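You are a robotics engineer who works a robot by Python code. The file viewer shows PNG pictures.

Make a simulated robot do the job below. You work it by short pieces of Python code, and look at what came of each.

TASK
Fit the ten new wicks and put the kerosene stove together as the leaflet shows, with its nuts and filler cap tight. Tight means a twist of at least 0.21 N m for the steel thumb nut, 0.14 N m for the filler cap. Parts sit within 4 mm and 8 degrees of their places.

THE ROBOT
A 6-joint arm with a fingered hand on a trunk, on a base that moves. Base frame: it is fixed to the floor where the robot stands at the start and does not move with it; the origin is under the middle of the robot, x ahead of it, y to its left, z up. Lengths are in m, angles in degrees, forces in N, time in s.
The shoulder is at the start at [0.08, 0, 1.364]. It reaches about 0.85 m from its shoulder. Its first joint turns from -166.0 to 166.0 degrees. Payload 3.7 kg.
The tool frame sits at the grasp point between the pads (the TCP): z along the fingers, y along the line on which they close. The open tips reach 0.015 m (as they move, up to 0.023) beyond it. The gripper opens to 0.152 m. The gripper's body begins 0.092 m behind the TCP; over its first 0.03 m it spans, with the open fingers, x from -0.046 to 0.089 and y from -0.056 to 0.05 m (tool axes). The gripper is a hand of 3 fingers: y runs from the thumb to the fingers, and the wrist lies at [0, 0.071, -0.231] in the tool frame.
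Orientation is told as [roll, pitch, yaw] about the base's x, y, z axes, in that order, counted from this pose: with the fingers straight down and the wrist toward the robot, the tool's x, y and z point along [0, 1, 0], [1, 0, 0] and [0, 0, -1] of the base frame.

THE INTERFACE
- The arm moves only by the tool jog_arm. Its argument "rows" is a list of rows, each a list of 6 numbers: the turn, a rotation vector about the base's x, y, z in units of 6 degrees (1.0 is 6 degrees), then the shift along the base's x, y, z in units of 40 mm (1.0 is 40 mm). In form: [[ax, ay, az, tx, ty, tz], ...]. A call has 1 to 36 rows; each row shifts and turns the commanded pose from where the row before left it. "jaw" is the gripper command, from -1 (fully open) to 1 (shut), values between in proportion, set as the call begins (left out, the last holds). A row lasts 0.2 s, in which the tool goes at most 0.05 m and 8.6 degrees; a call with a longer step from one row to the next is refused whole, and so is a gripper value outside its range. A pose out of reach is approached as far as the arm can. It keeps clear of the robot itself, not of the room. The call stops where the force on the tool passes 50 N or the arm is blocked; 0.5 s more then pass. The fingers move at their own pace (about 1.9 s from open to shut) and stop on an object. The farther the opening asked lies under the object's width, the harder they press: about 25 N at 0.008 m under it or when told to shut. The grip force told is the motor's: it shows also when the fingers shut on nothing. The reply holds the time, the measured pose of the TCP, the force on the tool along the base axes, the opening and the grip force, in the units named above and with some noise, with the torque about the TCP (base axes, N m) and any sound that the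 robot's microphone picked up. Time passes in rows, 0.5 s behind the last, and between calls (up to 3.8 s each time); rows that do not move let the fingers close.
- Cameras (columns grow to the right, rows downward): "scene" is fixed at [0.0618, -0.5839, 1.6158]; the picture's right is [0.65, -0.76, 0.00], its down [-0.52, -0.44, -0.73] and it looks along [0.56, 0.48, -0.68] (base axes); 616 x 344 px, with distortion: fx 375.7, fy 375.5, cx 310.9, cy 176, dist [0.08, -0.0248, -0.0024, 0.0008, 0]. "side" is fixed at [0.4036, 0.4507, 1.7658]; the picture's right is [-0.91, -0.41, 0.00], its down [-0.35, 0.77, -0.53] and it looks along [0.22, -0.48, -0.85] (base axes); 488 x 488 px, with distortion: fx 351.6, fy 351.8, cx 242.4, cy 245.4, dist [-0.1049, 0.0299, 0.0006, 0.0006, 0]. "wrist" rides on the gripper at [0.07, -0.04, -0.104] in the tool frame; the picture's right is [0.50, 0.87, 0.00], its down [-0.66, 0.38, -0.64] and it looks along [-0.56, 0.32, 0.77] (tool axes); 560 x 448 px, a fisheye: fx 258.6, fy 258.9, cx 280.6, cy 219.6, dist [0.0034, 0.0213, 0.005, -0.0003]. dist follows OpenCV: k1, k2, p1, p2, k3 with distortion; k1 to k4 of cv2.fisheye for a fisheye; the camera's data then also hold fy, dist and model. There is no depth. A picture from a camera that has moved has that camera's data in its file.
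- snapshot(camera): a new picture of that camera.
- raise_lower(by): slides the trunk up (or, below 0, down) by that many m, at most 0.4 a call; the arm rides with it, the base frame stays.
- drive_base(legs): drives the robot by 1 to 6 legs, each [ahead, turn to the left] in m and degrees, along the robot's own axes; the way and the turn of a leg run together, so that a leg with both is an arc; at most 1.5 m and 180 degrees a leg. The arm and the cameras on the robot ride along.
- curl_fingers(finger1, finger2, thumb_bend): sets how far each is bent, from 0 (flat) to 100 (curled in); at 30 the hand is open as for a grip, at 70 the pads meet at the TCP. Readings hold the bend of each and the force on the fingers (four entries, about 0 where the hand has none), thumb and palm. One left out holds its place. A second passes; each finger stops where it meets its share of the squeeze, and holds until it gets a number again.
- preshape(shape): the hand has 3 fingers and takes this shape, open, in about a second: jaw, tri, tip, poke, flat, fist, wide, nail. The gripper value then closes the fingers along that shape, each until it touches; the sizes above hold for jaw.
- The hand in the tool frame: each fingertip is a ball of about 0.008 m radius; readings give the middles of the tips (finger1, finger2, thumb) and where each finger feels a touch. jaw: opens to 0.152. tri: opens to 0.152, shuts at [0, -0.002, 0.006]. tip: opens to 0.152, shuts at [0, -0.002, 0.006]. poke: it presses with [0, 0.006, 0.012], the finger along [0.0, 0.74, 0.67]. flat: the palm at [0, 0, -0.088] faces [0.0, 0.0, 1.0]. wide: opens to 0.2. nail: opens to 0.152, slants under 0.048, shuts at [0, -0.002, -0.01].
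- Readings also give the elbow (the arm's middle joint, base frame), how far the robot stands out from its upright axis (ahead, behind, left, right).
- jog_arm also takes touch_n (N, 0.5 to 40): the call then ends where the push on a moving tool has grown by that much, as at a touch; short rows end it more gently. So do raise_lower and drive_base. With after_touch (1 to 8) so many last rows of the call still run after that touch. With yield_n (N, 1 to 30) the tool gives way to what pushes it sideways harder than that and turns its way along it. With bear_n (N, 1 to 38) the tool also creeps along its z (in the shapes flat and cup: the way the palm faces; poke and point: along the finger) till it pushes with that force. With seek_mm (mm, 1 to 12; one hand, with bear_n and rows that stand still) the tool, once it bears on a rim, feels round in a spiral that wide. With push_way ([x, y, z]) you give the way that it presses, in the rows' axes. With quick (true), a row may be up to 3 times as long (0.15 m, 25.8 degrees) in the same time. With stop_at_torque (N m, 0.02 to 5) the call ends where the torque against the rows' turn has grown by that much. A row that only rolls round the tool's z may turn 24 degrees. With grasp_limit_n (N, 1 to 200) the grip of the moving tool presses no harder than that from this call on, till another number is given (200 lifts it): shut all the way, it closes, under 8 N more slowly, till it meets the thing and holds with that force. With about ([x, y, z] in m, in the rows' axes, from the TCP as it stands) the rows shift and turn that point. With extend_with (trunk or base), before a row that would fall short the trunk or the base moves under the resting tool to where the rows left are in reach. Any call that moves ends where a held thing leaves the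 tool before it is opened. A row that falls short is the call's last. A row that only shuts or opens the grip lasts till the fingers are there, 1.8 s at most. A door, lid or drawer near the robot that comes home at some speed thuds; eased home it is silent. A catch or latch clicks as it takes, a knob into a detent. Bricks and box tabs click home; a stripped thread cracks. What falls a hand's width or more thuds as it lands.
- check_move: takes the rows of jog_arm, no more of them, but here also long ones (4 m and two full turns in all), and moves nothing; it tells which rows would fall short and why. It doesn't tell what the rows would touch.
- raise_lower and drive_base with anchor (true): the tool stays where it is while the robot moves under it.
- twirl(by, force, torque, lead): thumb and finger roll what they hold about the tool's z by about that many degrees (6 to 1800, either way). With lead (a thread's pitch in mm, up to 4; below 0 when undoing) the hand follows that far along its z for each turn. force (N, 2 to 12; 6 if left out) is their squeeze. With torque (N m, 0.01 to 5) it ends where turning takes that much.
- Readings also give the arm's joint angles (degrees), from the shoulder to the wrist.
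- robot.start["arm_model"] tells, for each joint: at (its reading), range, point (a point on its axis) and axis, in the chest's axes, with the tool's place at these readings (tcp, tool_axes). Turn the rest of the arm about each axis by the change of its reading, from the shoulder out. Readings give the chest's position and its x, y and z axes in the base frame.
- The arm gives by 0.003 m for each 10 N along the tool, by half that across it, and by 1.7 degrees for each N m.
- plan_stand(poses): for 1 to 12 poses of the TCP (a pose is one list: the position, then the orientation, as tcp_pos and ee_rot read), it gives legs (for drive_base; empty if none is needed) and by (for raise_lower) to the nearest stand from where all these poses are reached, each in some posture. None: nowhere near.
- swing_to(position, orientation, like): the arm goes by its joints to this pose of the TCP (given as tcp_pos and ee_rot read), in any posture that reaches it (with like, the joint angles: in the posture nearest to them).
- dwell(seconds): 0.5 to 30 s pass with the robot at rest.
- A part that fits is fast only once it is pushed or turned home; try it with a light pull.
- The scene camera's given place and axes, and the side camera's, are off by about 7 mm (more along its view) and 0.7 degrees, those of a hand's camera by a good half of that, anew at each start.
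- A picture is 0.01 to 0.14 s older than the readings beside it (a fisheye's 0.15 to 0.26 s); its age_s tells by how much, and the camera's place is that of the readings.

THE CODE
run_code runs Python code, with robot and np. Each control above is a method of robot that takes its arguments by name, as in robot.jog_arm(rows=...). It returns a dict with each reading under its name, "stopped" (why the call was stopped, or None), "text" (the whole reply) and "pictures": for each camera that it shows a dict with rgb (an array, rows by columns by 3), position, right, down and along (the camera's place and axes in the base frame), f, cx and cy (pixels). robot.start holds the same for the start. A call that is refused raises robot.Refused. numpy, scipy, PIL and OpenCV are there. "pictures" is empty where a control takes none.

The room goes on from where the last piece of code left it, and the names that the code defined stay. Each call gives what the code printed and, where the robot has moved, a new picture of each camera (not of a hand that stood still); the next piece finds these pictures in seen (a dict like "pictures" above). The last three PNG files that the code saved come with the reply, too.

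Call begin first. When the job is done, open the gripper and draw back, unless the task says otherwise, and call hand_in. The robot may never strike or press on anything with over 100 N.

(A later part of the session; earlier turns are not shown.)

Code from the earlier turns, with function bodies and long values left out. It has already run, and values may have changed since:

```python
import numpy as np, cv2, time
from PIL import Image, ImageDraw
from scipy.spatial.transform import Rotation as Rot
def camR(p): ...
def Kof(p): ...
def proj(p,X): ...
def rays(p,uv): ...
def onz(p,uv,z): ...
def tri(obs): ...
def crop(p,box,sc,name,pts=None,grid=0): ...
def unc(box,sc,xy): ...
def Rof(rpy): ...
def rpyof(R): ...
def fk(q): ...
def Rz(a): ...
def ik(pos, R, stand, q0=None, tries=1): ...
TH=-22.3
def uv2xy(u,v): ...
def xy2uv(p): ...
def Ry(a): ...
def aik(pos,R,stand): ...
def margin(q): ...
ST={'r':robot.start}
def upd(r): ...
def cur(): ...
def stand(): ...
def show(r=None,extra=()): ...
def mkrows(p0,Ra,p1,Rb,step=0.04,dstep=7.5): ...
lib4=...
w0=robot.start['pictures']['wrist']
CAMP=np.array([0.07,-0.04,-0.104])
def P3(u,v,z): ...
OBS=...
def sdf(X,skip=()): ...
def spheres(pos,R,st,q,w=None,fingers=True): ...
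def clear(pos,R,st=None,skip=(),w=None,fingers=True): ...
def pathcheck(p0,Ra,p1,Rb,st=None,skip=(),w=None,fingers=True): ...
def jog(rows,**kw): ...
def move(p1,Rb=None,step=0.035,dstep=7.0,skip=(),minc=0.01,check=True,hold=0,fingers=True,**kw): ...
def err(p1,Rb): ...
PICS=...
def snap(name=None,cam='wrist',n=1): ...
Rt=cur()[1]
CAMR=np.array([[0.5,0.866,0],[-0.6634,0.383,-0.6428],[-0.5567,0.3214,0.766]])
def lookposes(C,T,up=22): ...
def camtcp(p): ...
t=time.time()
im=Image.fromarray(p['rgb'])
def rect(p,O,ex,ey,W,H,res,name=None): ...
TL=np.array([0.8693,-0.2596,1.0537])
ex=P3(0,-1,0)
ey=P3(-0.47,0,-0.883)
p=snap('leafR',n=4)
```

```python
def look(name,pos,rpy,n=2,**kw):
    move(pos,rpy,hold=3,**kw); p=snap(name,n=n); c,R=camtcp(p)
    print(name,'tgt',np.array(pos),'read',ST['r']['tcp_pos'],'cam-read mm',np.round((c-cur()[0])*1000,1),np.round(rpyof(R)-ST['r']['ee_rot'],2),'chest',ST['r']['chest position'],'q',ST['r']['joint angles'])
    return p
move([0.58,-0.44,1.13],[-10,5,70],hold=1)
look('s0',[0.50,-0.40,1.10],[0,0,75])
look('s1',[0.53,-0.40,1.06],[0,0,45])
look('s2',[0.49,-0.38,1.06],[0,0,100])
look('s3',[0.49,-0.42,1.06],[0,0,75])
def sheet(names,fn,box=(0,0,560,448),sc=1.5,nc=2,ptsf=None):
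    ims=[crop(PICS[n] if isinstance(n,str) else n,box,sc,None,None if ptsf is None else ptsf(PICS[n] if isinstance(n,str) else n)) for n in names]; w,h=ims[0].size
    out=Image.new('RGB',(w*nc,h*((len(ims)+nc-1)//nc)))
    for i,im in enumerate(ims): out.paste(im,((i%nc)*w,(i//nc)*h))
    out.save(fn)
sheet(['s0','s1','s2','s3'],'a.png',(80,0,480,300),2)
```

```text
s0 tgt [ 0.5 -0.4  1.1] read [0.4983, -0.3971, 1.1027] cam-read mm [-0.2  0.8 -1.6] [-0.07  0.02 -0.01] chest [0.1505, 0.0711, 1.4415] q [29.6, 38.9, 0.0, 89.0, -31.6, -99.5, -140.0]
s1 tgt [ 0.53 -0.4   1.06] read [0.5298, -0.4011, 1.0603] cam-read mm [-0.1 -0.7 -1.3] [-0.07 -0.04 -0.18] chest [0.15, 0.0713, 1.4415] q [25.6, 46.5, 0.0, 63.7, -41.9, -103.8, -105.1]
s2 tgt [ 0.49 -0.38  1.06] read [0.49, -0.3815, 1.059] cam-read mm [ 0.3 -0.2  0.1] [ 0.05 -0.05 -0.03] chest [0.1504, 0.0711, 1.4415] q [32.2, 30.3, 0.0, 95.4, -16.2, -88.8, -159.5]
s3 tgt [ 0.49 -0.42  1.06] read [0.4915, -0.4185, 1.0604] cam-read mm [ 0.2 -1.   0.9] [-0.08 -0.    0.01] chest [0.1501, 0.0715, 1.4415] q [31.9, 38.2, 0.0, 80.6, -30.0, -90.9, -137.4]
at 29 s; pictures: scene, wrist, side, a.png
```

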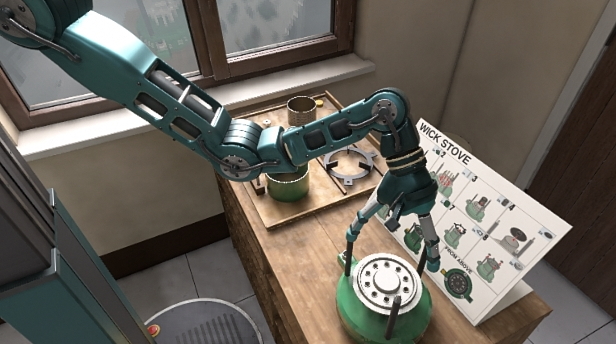

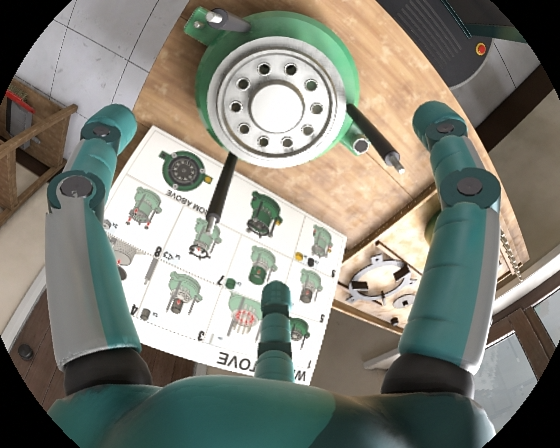

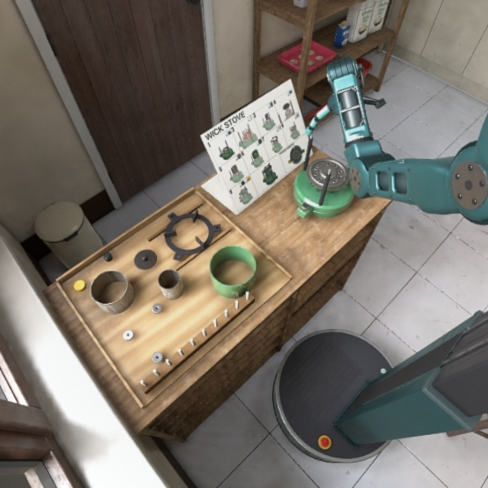

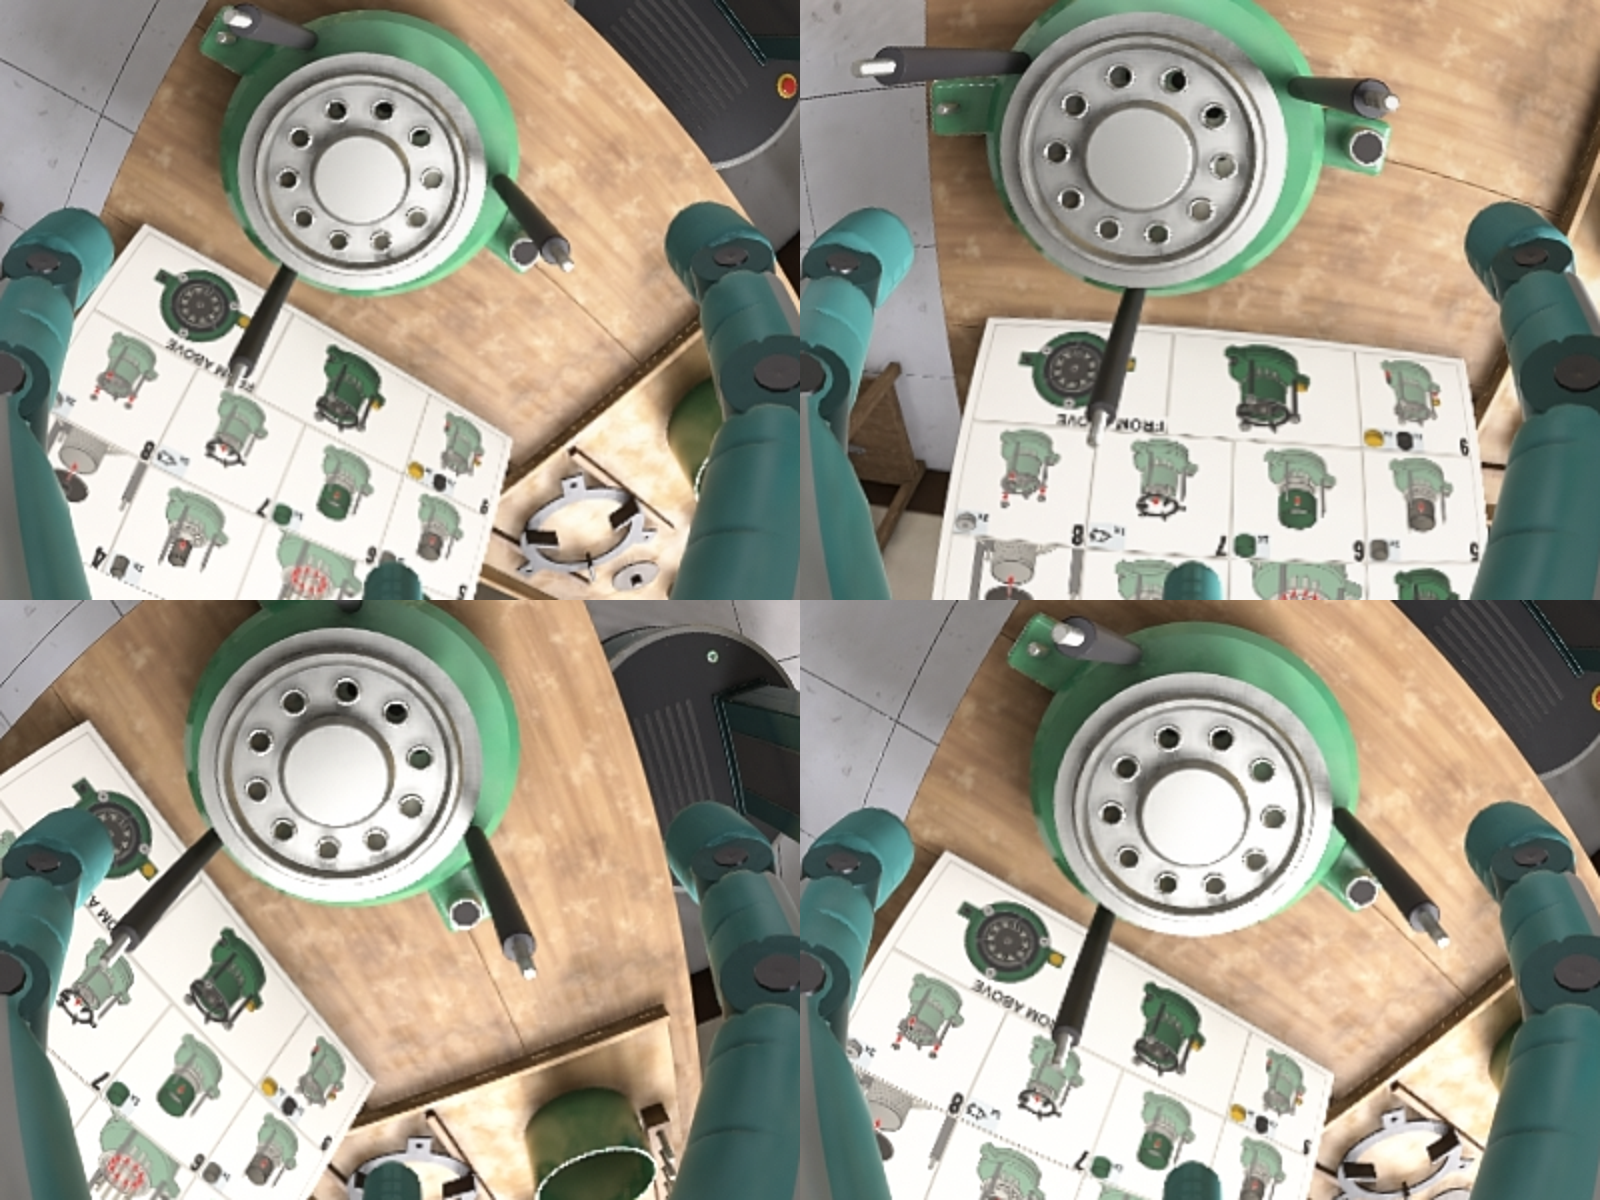

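```python
look('s4',[0.52,-0.44,1.08],[-15,10,60])
look('s5',[0.46,-0.42,1.08],[10,15,70])
look('s6',[0.47,-0.47,1.08],[-15,-10,70])
look('s7',[0.55,-0.33,1.08],[0,15,90])
look('m0',[0.62,-0.20,1.06],[0,0,100])
look('m1',[0.66,-0.10,1.00],[0,0,115])
look('m2',[0.74,-0.08,0.97],[0,0,120])
look('m3',[0.76,0.06,0.97],[0,0,130])
look('m4',[0.62,0.08,0.97],[0,0,140])
look('m5',[0.66,0.22,0.95],[0,0,150])
look('m6',[0.70,0.33,0.95],[0,0,165])
sheet(['s4','s5','s6','s7','m0','m1'],'a.png',(0,0,560,340),1.4)
sheet(['m2','m3','m4','m5','m6'],'b.png',(0,0,560,340),1.4)
```

```text
s4 tgt [ 0.52 -0.44  1.08] read [0.5183, -0.442, 1.08] cam-read mm [ 0.9 -0.8 -0.9] [-0.02 -0.01  0.09] chest [0.1501, 0.0708, 1.4415] q [28.5, 34.6, 0.0, 86.6, -40.1, -86.0, -116.1]
s5 tgt [ 0.46 -0.42  1.08] read [0.461, -0.4187, 1.0801] cam-read mm [-0.  -0.2  0.3] [ 0.   -0.08 -0.01] chest [0.1501, 0.0711, 1.4415] q [26.3, 36.2, 0.0, 82.3, -51.1, -91.9, -135.9]
s6 tgt [ 0.47 -0.47  1.08] read [0.4703, -0.4695, 1.0802] cam-read mm [-0.  -1.4 -0.5] [-0.03 -0.14  0.18] chest [0.1506, 0.0715, 1.4415] q [44.4, 42.5, 0.0, 76.7, -12.1, -88.1, -132.7]
s7 tgt [ 0.55 -0.33  1.08] read [0.551, -0.3311, 1.0796] cam-read mm [-0.6 -1.3 -0.4] [0.05 0.01 0.23] chest [0.1509, 0.0704, 1.4441] q [14.6, 25.8, 0.0, 102.2, -41.1, -88.3, -141.0]
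m0 tgt [ 0.62 -0.2   1.06] read [0.6187, -0.1987, 1.0613] cam-read mm [ 0.6 -0.6  0.2] [-0.05 -0.1  -0.02] chest [0.1507, 0.072, 1.4428] q [2.0, 28.0, 0.0, 100.3, -32.8, -101.1, -138.9]
m1 tgt [ 0.66 -0.1   1.  ] read [0.6581, -0.0983, 0.9985] cam-read mm [ 1.2 -2.2  0.5] [-0.03  0.03  0.02] chest [0.1496, 0.0707, 1.4425] q [-11.4, 22.4, 0.0, 94.9, -31.4, -91.2, -133.6]
m2 tgt [ 0.74 -0.08  0.97] read [0.74, -0.0804, 0.9689] cam-read mm [ 0.6  0.5 -1.1] [-0.08 -0.14 -0.04] chest [0.1495, 0.0709, 1.4425] q [-14.8, 34.0, 0.0, 68.0, -31.3, -77.1, -127.0]
m3 tgt [0.76 0.06 0.97] read [0.7619, 0.0602, 0.9734] cam-read mm [ 0.8 -0.3 -1. ] [-0.04 -0.02 -0.04] chest [0.1512, 0.0736, 1.4423] q [-30.7, 37.1, 0.0, 63.2, -34.5, -79.0, -121.2]
m4 tgt [0.62 0.08 0.97] read [0.6201, 0.08, 0.9727] cam-read mm [ 1.8  0.6 -1.5] [-0.08 -0.09  0.04] chest [0.1517, 0.0731, 1.4423] q [-35.7, 11.3, 0.0, 105.7, -30.7, -90.5, -134.1]
m5 tgt [0.66 0.22 0.95] read [0.6595, 0.2176, 0.9476] cam-read mm [ 2.   0.2 -1.2] [0.03 0.06 0.05] chest [0.1494, 0.0707, 1.4434] q [-51.8, 23.8, 0.0, 81.1, -34.3, -83.6, -123.0]
m6 tgt [0.7  0.33 0.95] read [0.7017, 0.3314, 0.9499] cam-read mm [ 0.1 -0.5 -0.2] [-0.02 -0.1   0.1 ] chest [0.1511, 0.0705, 1.4436] q [-59.1, 40.5, 0.0, 51.6, -32.9, -68.4, -122.1]
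at 48 s; pictures: scene, wrist, side, a.png, b.png
```

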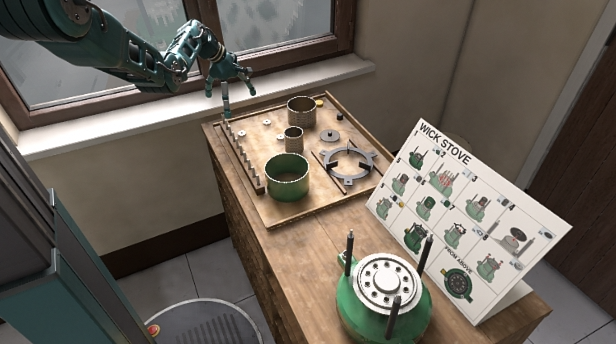

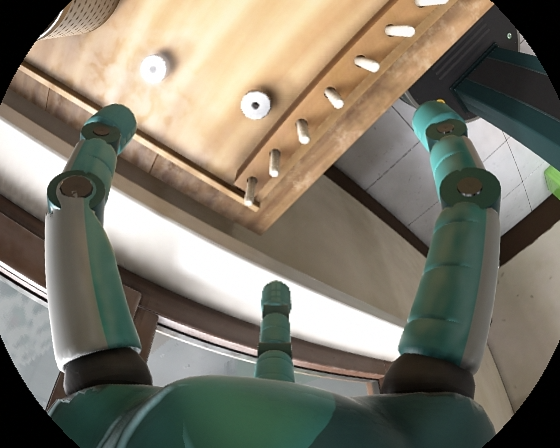

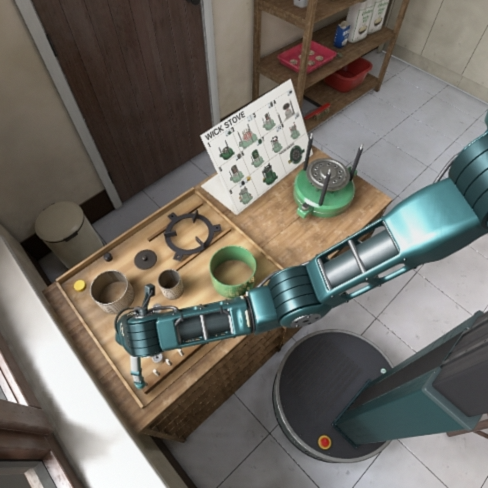

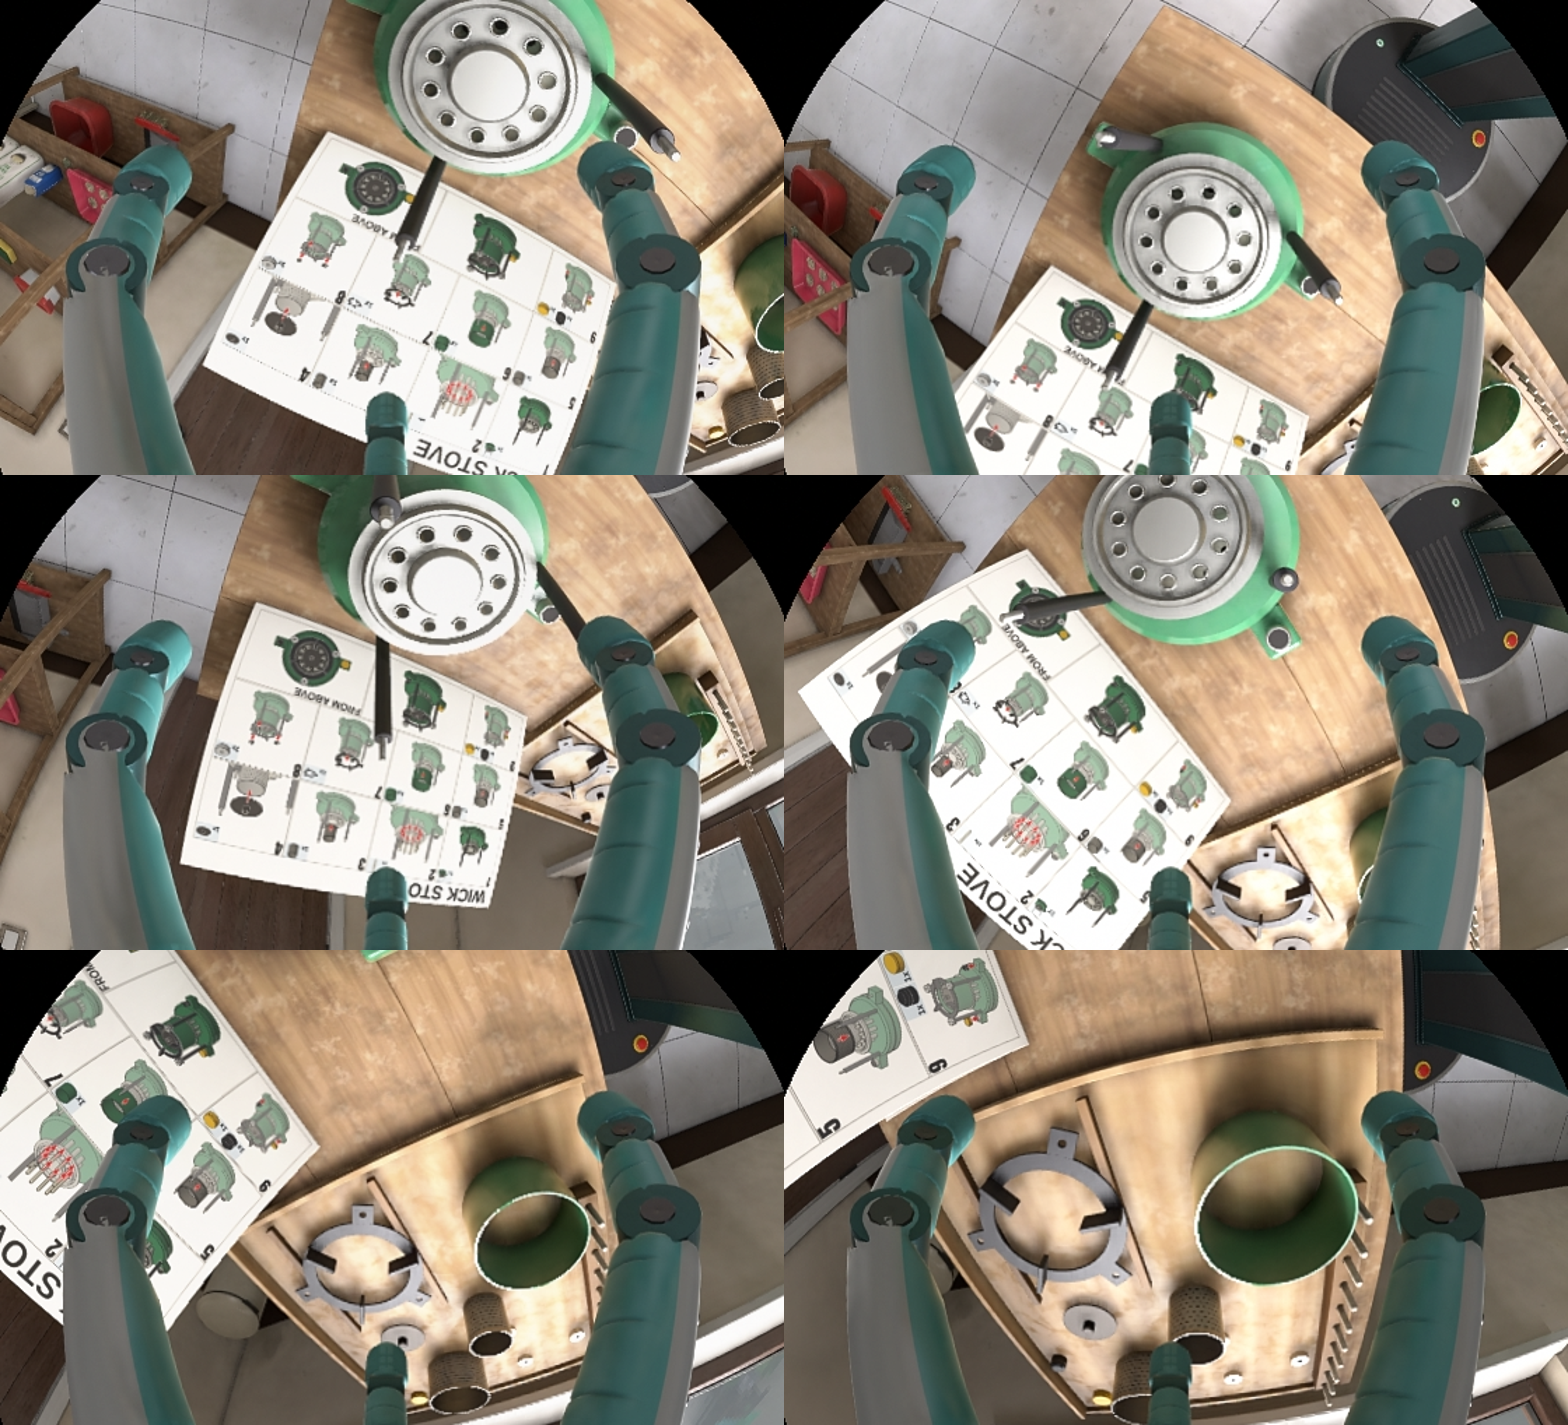

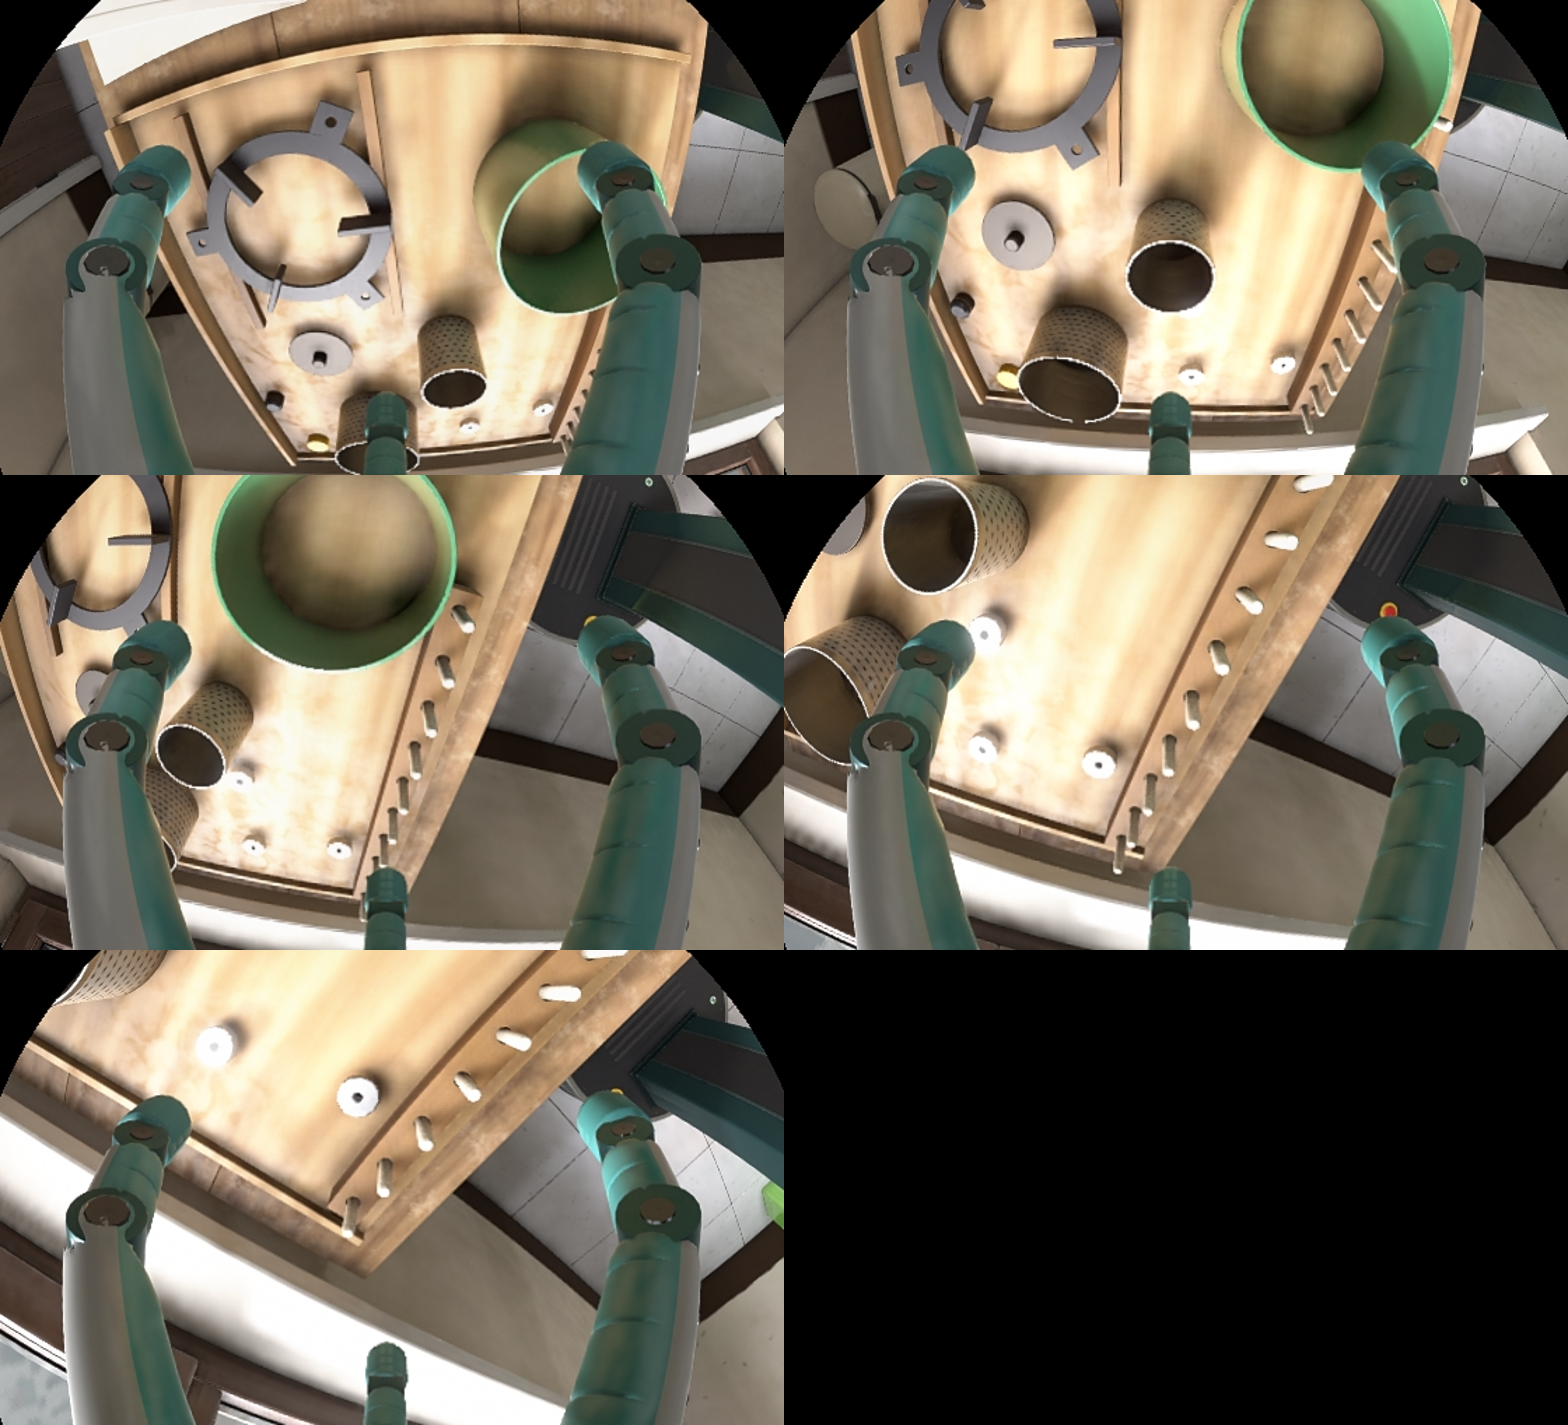

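```python
from scipy.sparse import lil_matrix
names=[k for k in PICS]
print(names)
# hand mask (open jaw)
mask=np.full((448,560),255,np.uint8)
for poly in ([(35,448),(40,180),(75,120),(100,95),(140,105),(140,140),(115,190),(150,340),(165,375),(250,370),(255,275),(297,275),(302,370),(380,380),(395,330),(430,190),(405,125),(415,95),(455,95),(475,130),(508,180),(500,448)],):
    cv2.fillPoly(mask,[np.array(poly,np.int32)],0)
yy,xx=np.mgrid[:448,:560]; mask[np.hypot(xx-280,yy-220)>285]=0
sift=cv2.SIFT_create(nfeatures=3000,contrastThreshold=0.015)
def feats(p,mask):
    g=cv2.cvtColor(np.ascontiguousarray(p['rgb']),cv2.COLOR_RGB2GRAY); g=cv2.resize(g,None,fx=2,fy=2,interpolation=cv2.INTER_CUBIC)
    kp,de=sift.detectAndCompute(g,cv2.resize(mask,None,fx=2,fy=2,interpolation=cv2.INTER_NEAREST))
    uv=(np.array([k.pt for k in kp])-0.25+0.5)/2-0.5
    de=np.sqrt(de/de.sum(1,keepdims=True))
    return uv,de.astype(np.float32),np.array([k.size for k in kp])/2
FE={n:feats(PICS[n],mask) for n in names}
bf=cv2.BFMatcher()
def matchpair(pa,fa,pb,fb,tol=0.012):
    m=bf.knnMatch(fa[1],fb[1],k=2); m=[a for a,b in m if a.distance<0.75*b.distance]
    if not m: return []
    ia=np.array([a.queryIdx for a in m]); ib=np.array([a.trainIdx for a in m])
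    va=rays(pa,fa[0][ia]); vb=rays(pb,fb[0][ib]); b=pb['position']-pa['position']
    n=np.cross(va,b); n/=np.linalg.norm(n,axis=1)[:,None]; e=np.abs((n*vb).sum(1))
    ok=(e<tol+0.004/np.linalg.norm(b)*0.5)&(fa[2][ia]<9)
    return list(zip(ia[ok],ib[ok]))
def tracks(names):
    par={}
    def f(x):
        while par.setdefault(x,x)!=x: x=par[x]
        return x
    for i,a in enumerate(names):
        for b in names[i+1:]:
            if np.linalg.norm(PICS[a]['position']-PICS[b]['position'])>0.4: continue
            for ia,ib in matchpair(PICS[a],FE[a],PICS[b],FE[b]):
                par[f((a,tuple(np.round(FE[a][0][ia],2))))]=f((b,tuple(np.round(FE[b][0][ib],2))))
    G={}
    for x in list(par): G.setdefault(f(x),[]).append(x)
    T=[]
    for g in G.values():
        if len(g)<3 or len({x[0] for x in g})<len(g): continue
        X,e=tri([(PICS[n],np.array(uv)) for n,uv in g])
        if max(e)<6 and np.linalg.norm(X[:2])<4 and X[2]>-0.3 and np.hypot(X[0]-.15,X[1]-.07)>0.3: T.append((X,g))
    return T
t=time.time(); T=tracks(names); print(len(T),sum(len(g) for X,g in T),time.time()-t)
print({n:sum(any(x[0]==n for x in g) for X,g in T) for n in names})
```

```text
['t0', 'leafL', 'leafR', 's0', 's1', 's2', 's3', 's4', 's5', 's6', 's7', 'm0', 'm1', 'm2', 'm3', 'm4', 'm5', 'm6']
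958 4395 28.587212800979614
{'t0': 109, 'leafL': 260, 'leafR': 369, 's0': 442, 's1': 357, 's2': 360, 's3': 398, 's4': 413, 's5': 302, 's6': 356, 's7': 390, 'm0': 246, 'm1': 164, 'm2': 110, 'm3': 58, 'm4': 27, 'm5': 23, 'm6': 11}
at 48 s; pictures: none, as the robot has not moved
```

```python
import scipy.sparse as sp, scipy.sparse.linalg as spl
DW=np.array(w0['dist'])
def fish(Xc,f=258.6,fy=258.9,cx=280.6,cy=219.6,d=DW):
    r=np.hypot(Xc[:,0],Xc[:,1]); th=np.arctan2(r,Xc[:,2]); td=th*(1+d[0]*th**2+d[1]*th**4+d[2]*th**6+d[3]*th**8); s=td/r
    return np.c_[f*Xc[:,0]*s+cx,fy*Xc[:,1]*s+cy]
def BA(names,T,sp_=0.0007,sr=0.1,src='cam',iters=12,intr=False):
    idx={n:i for i,n in enumerate(names)}
    ci=np.array([idx[n] for X,g in T for n,uv in g]); pi=np.array([j for j,(X,g) in enumerate(T) for _ in g]); UV=np.array([uv for X,g in T for n,uv in g])
    if src=='cam': base=[camtcp(PICS[n]) if True else None for n in names]
    else: base=[(np.array(PICS[n]['read']['tcp_pos']),Rof(PICS[n]['read']['ee_rot'])) if 'read' in PICS[n] else camtcp(PICS[n]) for n in names]
    Pb=np.array([b[0] for b in base]); Rb=np.array([b[1] for b in base])
    h=np.zeros(9); C=np.zeros((len(names),6)); X=np.array([x for x,g in T])
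    def res(h,C,X):
        Rt=Rot.from_rotvec(C[:,3:]).as_matrix()@Rb; Pt=Pb+C[:,:3]
        Xt=np.einsum('nji,nj->ni',Rt[ci],X[pi]-Pt[ci])
        Rc=Rot.from_rotvec(h[3:6]).as_matrix()@CAMR
        return (fish((Xt-CAMP-h[:3])@Rc.T,258.6+h[6]*1000,258.9+h[6]*1000,280.6+h[7]*1000,219.6+h[8]*1000)-UV)
    N=len(UV); nc=len(names); npar=9+6*nc+3*len(X)
    prior=np.r_[[1/0.005]*3,[1/np.radians(0.6)]*3,[1/(0.003 if intr else 1e-7)]*3,np.tile([1/sp_]*3+[1/np.radians(sr)]*3,nc),[1e-3]*(3*len(X))]
    for it in range(iters):
        r=res(h,C,X); e=np.linalg.norm(r,axis=1); c=2.0 if it<2 else 0.6 if it<5 else 0.35
        w=np.repeat(1/np.sqrt(1+(e/c)**2)/0.3,2); rows=[];cols=[];vals=[]; eps=1e-6; ar=np.arange(2*N)
        for k in range(9):
            h2=h.copy(); h2[k]+=eps; rows.append(ar); cols.append(np.full(2*N,k)); vals.append((res(h2,C,X)-r).ravel()/eps*w)
        for k in range(6):
            C2=C.copy(); C2[:,k]+=eps; rows.append(ar); cols.append(np.repeat(9+6*ci+k,2)); vals.append((res(h,C2,X)-r).ravel()/eps*w)
        for k in range(3):
            X2=X.copy(); X2[:,k]+=eps; rows.append(ar); cols.append(np.repeat(9+6*nc+3*pi+k,2)); vals.append((res(h,C,X2)-r).ravel()/eps*w)
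        J=sp.csr_matrix((np.concatenate(vals),(np.concatenate(rows),np.concatenate(cols))),shape=(2*N,npar))
        x=np.r_[h,C.ravel(),np.zeros(X.size)]
        H=(J.T@J+sp.diags(prior**2+np.r_[np.zeros(9+6*nc),np.full(X.size,1.0)])).tocsc(); g=J.T@(r.ravel()*w)+prior**2*x
        lu=spl.splu(H); dx=-lu.solve(g)
        h+=dx[:9]; C+=dx[9:9+6*nc].reshape(-1,6); X+=dx[9+6*nc:].reshape(-1,3)
    sd=np.sqrt([lu.solve(np.eye(npar,1,-k).ravel())[k] for k in range(9)])
    e=np.linalg.norm(res(h,C,X),axis=1)
    print(src,'median px',np.median(e),'h mm',h[:3]*1000,'deg',np.degrees(h[3:6]),'intr',h[6:]*1000,'sd',sd[:3]*1000,np.degrees(sd[3:6]))
    print(' rms pose corr mm',np.sqrt((C[:,:3]**2).mean(0))*1000,np.degrees(np.sqrt((C[:,3:]**2).mean(0))))
    return h,C,X
t=time.time()
h,C,X=BA(names,T); print(np.c_[C[:,:3]*1000,np.degrees(C[:,3:])].round(2))
h2,C2,X2=BA(names,T,src='read'); 
h3,C3,X3=BA(names,T,sp_=0.0001,sr=0.02); 
h4,C4,X4=BA(names,T,sp_=0.0001,sr=0.02,intr=True); print(time.time()-t)
```

```text
cam median px 0.1740268670114136 h mm [-4.7345  8.1954  0.2147] deg [-0.2021 -0.0032 -0.1172] intr [ 0. -0.  0.] sd [0.5358 0.581  0.9357] [0.0506 0.0616 0.0574]
 rms pose corr mm [0.6772 0.846  0.4868] [0.1112 0.0693 0.117 ]
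[[ 0.08 -0.1   0.15  0.07 -0.03 -0.04]
 [ 1.09 -0.66 -0.   -0.07 -0.05 -0.05]
 [-0.41  0.76 -0.18  0.02  0.01 -0.04]
 [-0.82  0.01  0.   -0.07 -0.05 -0.07]
 [-0.46  0.02  0.15 -0.04  0.02  0.03]
 [ 0.56 -0.87  0.31 -0.03  0.02  0.17]
 [-0.29 -0.51 -1.    0.06  0.04 -0.05]
 [ 0.17  1.01  0.96  0.35  0.14 -0.03]
 [-0.82 -1.22 -0.5  -0.08  0.05  0.15]
 [-0.05 -0.04 -0.07  0.03 -0.16  0.  ]
 [ 1.05  2.17  0.55 -0.25  0.03  0.02]
 [ 0.44 -0.97  0.41  0.   -0.13 -0.4 ]
 [ 0.39  1.32 -0.87  0.01  0.03  0.09]
 [ 0.95 -0.04 -0.13 -0.06  0.06  0.06]
 [-0.69 -0.71  0.62  0.06  0.02 -0.01]
 [-1.3   0.21  0.02  0.03  0.01  0.08]
 [-0.38  0.2  -0.52  0.01  0.08  0.06]
 [ 0.49 -0.6   0.12 -0.02 -0.04  0.02]]
read median px 0.17326285960526652 h mm [-4.6182  7.9657  1.3672] deg [-0.1422 -0.0411 -0.1174] intr [ 0. -0.  0.] sd [0.5358 0.5808 0.9363] [0.0506 0.0617 0.0575]
 rms pose corr mm [0.6794 0.8372 0.6122] [0.1213 0.0799 0.1435]
cam median px 0.209588176010585 h mm [-4.6773  7.9136  0.4626] deg [-0.2165  0.0269 -0.1484] intr [-0.  0. -0.] sd [0.1184 0.1436 0.1864] [0.0165 0.0173 0.0146]
 rms pose corr mm [0.255  0.4403 0.1997] [0.07   0.0491 0.0697]
cam median px 0.20939938926011845 h mm [-4.7886  8.198   0.784 ] deg [-0.2494 -0.016  -0.1436] intr [-0.2469  0.3356 -0.1563] sd [0.1622 0.2001 0.245 ] [0.0386 0.0462 0.015 ]
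 rms pose corr mm [0.2525 0.4384 0.1963] [0.0689 0.0493 0.0701]
13.424277782440186
at 48 s; pictures: none, as the robot has not moved
```

```python
h,C,X=BA(names,T,sp_=0.0015,sr=0.15)
D=[]
for i,n in enumerate(names):
    p=PICS[n]
    if 'read' not in p: continue
    c,R=camtcp(p); true=c+C[i,:3]; rd=p['read']
    f,Rf,_=fk(np.array(rd['joint angles'])); f=Rz(-22.13)@f+rd['chest position']
    D.append(np.r_[c-true,rd['tcp_pos']-true,f-true]*1000); print(n,D[-1].round(1))
D=np.array(D); print(D[:11].std(0)); print(np.corrcoef(D[:11].T).round(1))
HE=np.array([-0.0047,0.0080,0.0006]); HR=np.radians([-0.2,0,-0.125])
CP=CAMP+HE; CR=Rot.from_rotvec(HR).as_matrix()@CAMR
def tproj(Xt): return fish((np.atleast_2d(Xt)-CP)@CR.T)
def trays(uv):
    p=dict(w0); p.update(position=CP,right=CR[0],down=CR[1],along=CR[2]); return rays(p,uv)
def ball(c,r,n=40):
    d=np.array(c)-CP; d/=np.linalg.norm(d); a=np.cross(d,[0,0,1.]); a/=np.linalg.norm(a); b=np.cross(d,a); t=np.linspace(0,2*np.pi,n)
    return np.array(c)+r*(np.outer(np.cos(t),a)+np.outer(np.sin(t),b))
crop(seen['wrist'],(60,80,500,340),3.5,'a.png',tproj(np.vstack([ball(c,0.008) for c in ST['r']['fingertips']])));
```

```text
cam median px 0.17368080851690584 h mm [-4.4308  8.0237  0.3503] deg [-0.1757  0.0304 -0.1181] intr [ 0. -0.  0.] sd [1.0488 1.1127 1.8463] [0.073 0.104 0.096]
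 rms pose corr mm [0.8417 0.9058 0.5663] [0.1164 0.0778 0.1227]
leafL [-1.3  0.5 -0.1 -1.2  2.   1.3 -2.5  1.8  1.2]
leafR [ 0.3 -0.7 -0.  -1.3  1.2 -0.4 -2.1 -0.  -0.6]
s0 [ 0.9 -0.  -0.   1.1 -0.8  1.6 -0.  -0.6 -0.5]
s1 [ 0.4  0.1 -0.2  0.5  0.8  1.1 -0.9  0.3  0.3]
s2 [-0.5  0.9 -0.4 -0.8  1.1 -0.5 -0.7  0.5 -1.4]
s3 [ 0.4  0.6  1.   0.1  1.5  0.1 -1.5  0.9 -0.5]
s4 [-0.2 -0.9 -1.1 -1.  -0.1 -0.1 -2.  -1.  -0.8]
s5 [ 0.9  1.3  0.6  0.9  1.5  0.3 -0.8  0.2 -0.6]
s6 [ 0.2  0.2  0.1  0.3  1.6  0.6 -0.8  0.8 -0.3]
s7 [-1.1 -2.4 -0.6 -0.5 -1.1 -0.3 -0.6 -1.4  1.1]
m0 [-0.7  0.7 -0.5 -1.3  1.3 -0.6 -1.9  1.2  0.1]
m1 [-0.7 -1.5  1.  -1.9  0.7  0.5 -2.9 -0.5  0.5]
m2 [-1.3 -0.1  0.2 -1.9 -0.6  1.3 -3.2 -1.1  0.9]
m3 [ 0.8  0.8 -0.8  0.   1.1  0.2  0.6  2.   0.3]
m4 [ 1.9 -0.3  0.3  0.1 -0.9  1.8  0.1  0.5  0.2]
m5 [ 0.5 -0.1  0.7 -1.5 -0.3  2.  -1.8 -1.   2.7]
m6 [-0.4  0.9 -0.3 -0.5  1.4 -0.2 -0.6 -0.2  0.8]
[0.7297 0.9936 0.5446 0.8678 0.9918 0.7347 0.7439 0.8956 0.7662]
[[ 1.   0.3  0.5  0.8 -0.   0.3  0.4 -0.2 -0.6]
 [ 0.3  1.   0.6  0.2  0.7  0.2 -0.1  0.7 -0.4]
 [ 0.5  0.6  1.   0.5  0.5  0.3  0.1  0.4 -0.1]
 [ 0.8  0.2  0.5  1.  -0.2  0.6  0.8 -0.2 -0.2]
 [-0.   0.7  0.5 -0.2  1.  -0.  -0.5  0.9 -0.1]
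 [ 0.3  0.2  0.3  0.6 -0.   1.   0.2  0.2  0.3]
 [ 0.4 -0.1  0.1  0.8 -0.5  0.2  1.  -0.5 -0.2]
 [-0.2  0.7  0.4 -0.2  0.9  0.2 -0.5  1.   0.1]
 [-0.6 -0.4 -0.1 -0.2 -0.1  0.3 -0.2  0.1  1. ]]
at 48 s; pictures: a.png
```

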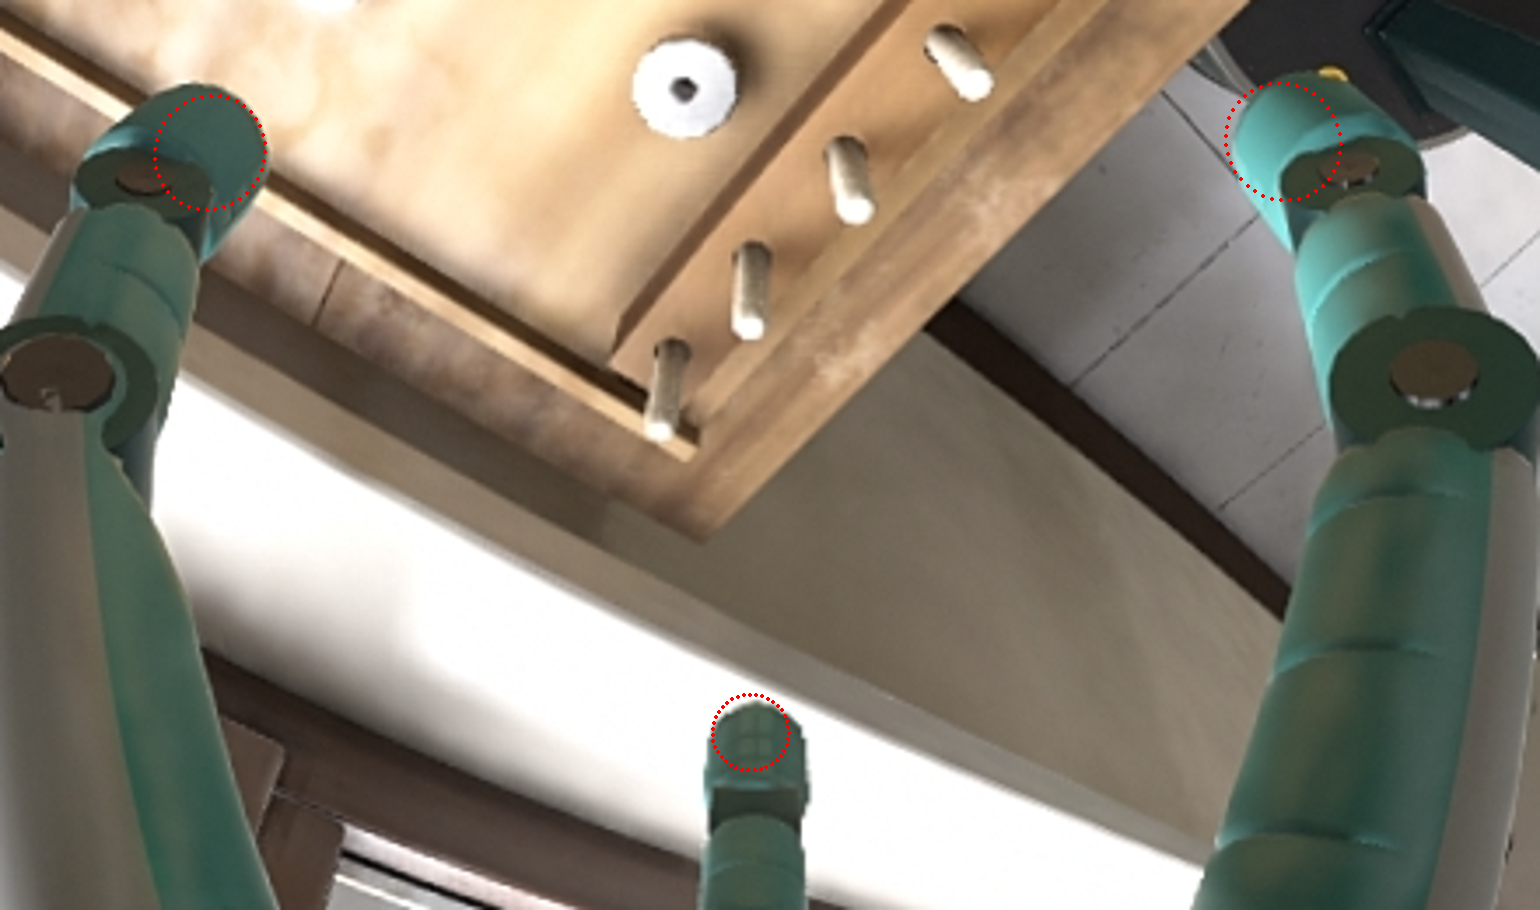

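```python
lib5=r'''
def withpose(p,pos,R):
    q=dict(p); Rc=CR@R.T
    q.update(position=pos+R@CP,right=Rc[0],down=Rc[1],along=Rc[2],tp=np.array(pos),tR=R); return q
def fix(p):
    if 'tp' in p: return p
    return withpose(p,*camtcp(p))
def circ(c,r,n=48,z=None):
    t=np.linspace(0,2*np.pi,n,endpoint=False); c=np.array(c,float)
    return np.c_[c[0]+r*np.cos(t),c[1]+r*np.sin(t),np.full(n,c[2] if z is None else z)]
def top(p,c,z,half,res=0.0002,name=None):
    # top view, picture right = +x , picture up = +y
    return rect(p,[c[0]-half,c[1]+half,z],[1,0,0],[0,-1,0],2*half-1e-9,2*half-1e-9,res,name)
def tile(ims,fn,nc=2):
    ims=[Image.fromarray(i) if isinstance(i,np.ndarray) else i for i in ims]; w=max(i.width for i in ims); h=max(i.height for i in ims)
    out=Image.new('RGB',(w*nc,h*((len(ims)+nc-1)//nc)))
    for i,im in enumerate(ims): out.paste(im,((i%nc)*w,(i//nc)*h))
    out.save(fn)
'''
open('lib5.py','w').write(lib5); exec(lib5)
HE=h[:3].copy(); HR=h[3:6].copy(); CP=CAMP+HE; CR=Rot.from_rotvec(HR).as_matrix()@CAMR
FP={}
for i,n in enumerate(names):
    c,R=camtcp(PICS[n]); FP[n]=withpose(PICS[n],c+C[i,:3],Rot.from_rotvec(C[i,3:]).as_matrix()@R)
XM=X.copy()
U=X@Rz(TH); m=(U[:,0]>0.45)&(U[:,0]<0.72)&(U[:,1]>-0.05)&(U[:,1]<0.12)&(abs(U[:,2]-0.79)<0.03); print('table z',np.median(U[m,2]),m.sum())
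m=np.hypot(X[:,0]-.49,X[:,1]+.4175)<0.07; print(X[m&(X[:,2]>0.85)])
tile([top(FP[n],(0.49,-0.4175),0.912,0.075,0.00025) for n in ('s1','s2','s3','s4','s6','s7')],'a.png',3)
```

```text
table z 0.7799908117591354 12
[[ 0.4736 -0.3509  0.885 ]
 [ 0.4509 -0.4288  0.8971]
 [ 0.5324 -0.4225  0.8947]
 [ 0.4531 -0.4408  0.8945]
 [ 0.5139 -0.4358  0.8951]
 [ 0.5304 -0.4372  0.8974]
 [ 0.496  -0.4245  0.9718]
 [ 0.4808 -0.3771  0.8935]
 [ 0.5357 -0.4176  0.8966]
 [ 0.459  -0.438   0.8924]
 [ 0.4784 -0.4545  0.8937]
 [ 0.4734 -0.4585  0.895 ]
 [ 0.5114 -0.4575  0.8971]
 [ 0.4374 -0.4257  0.8844]
 [ 0.4722 -0.4435  0.9008]
 [ 0.4619 -0.4385  0.8915]
 [ 0.4591 -0.391   0.856 ]
 [ 0.4479 -0.3843  0.8679]
 [ 0.5076 -0.4663  0.8953]
 [ 0.478  -0.4517  0.8934]
 [ 0.5062 -0.3652  0.8965]
 [ 0.4865 -0.3892  0.8971]]
at 48 s; pictures: a.png
```

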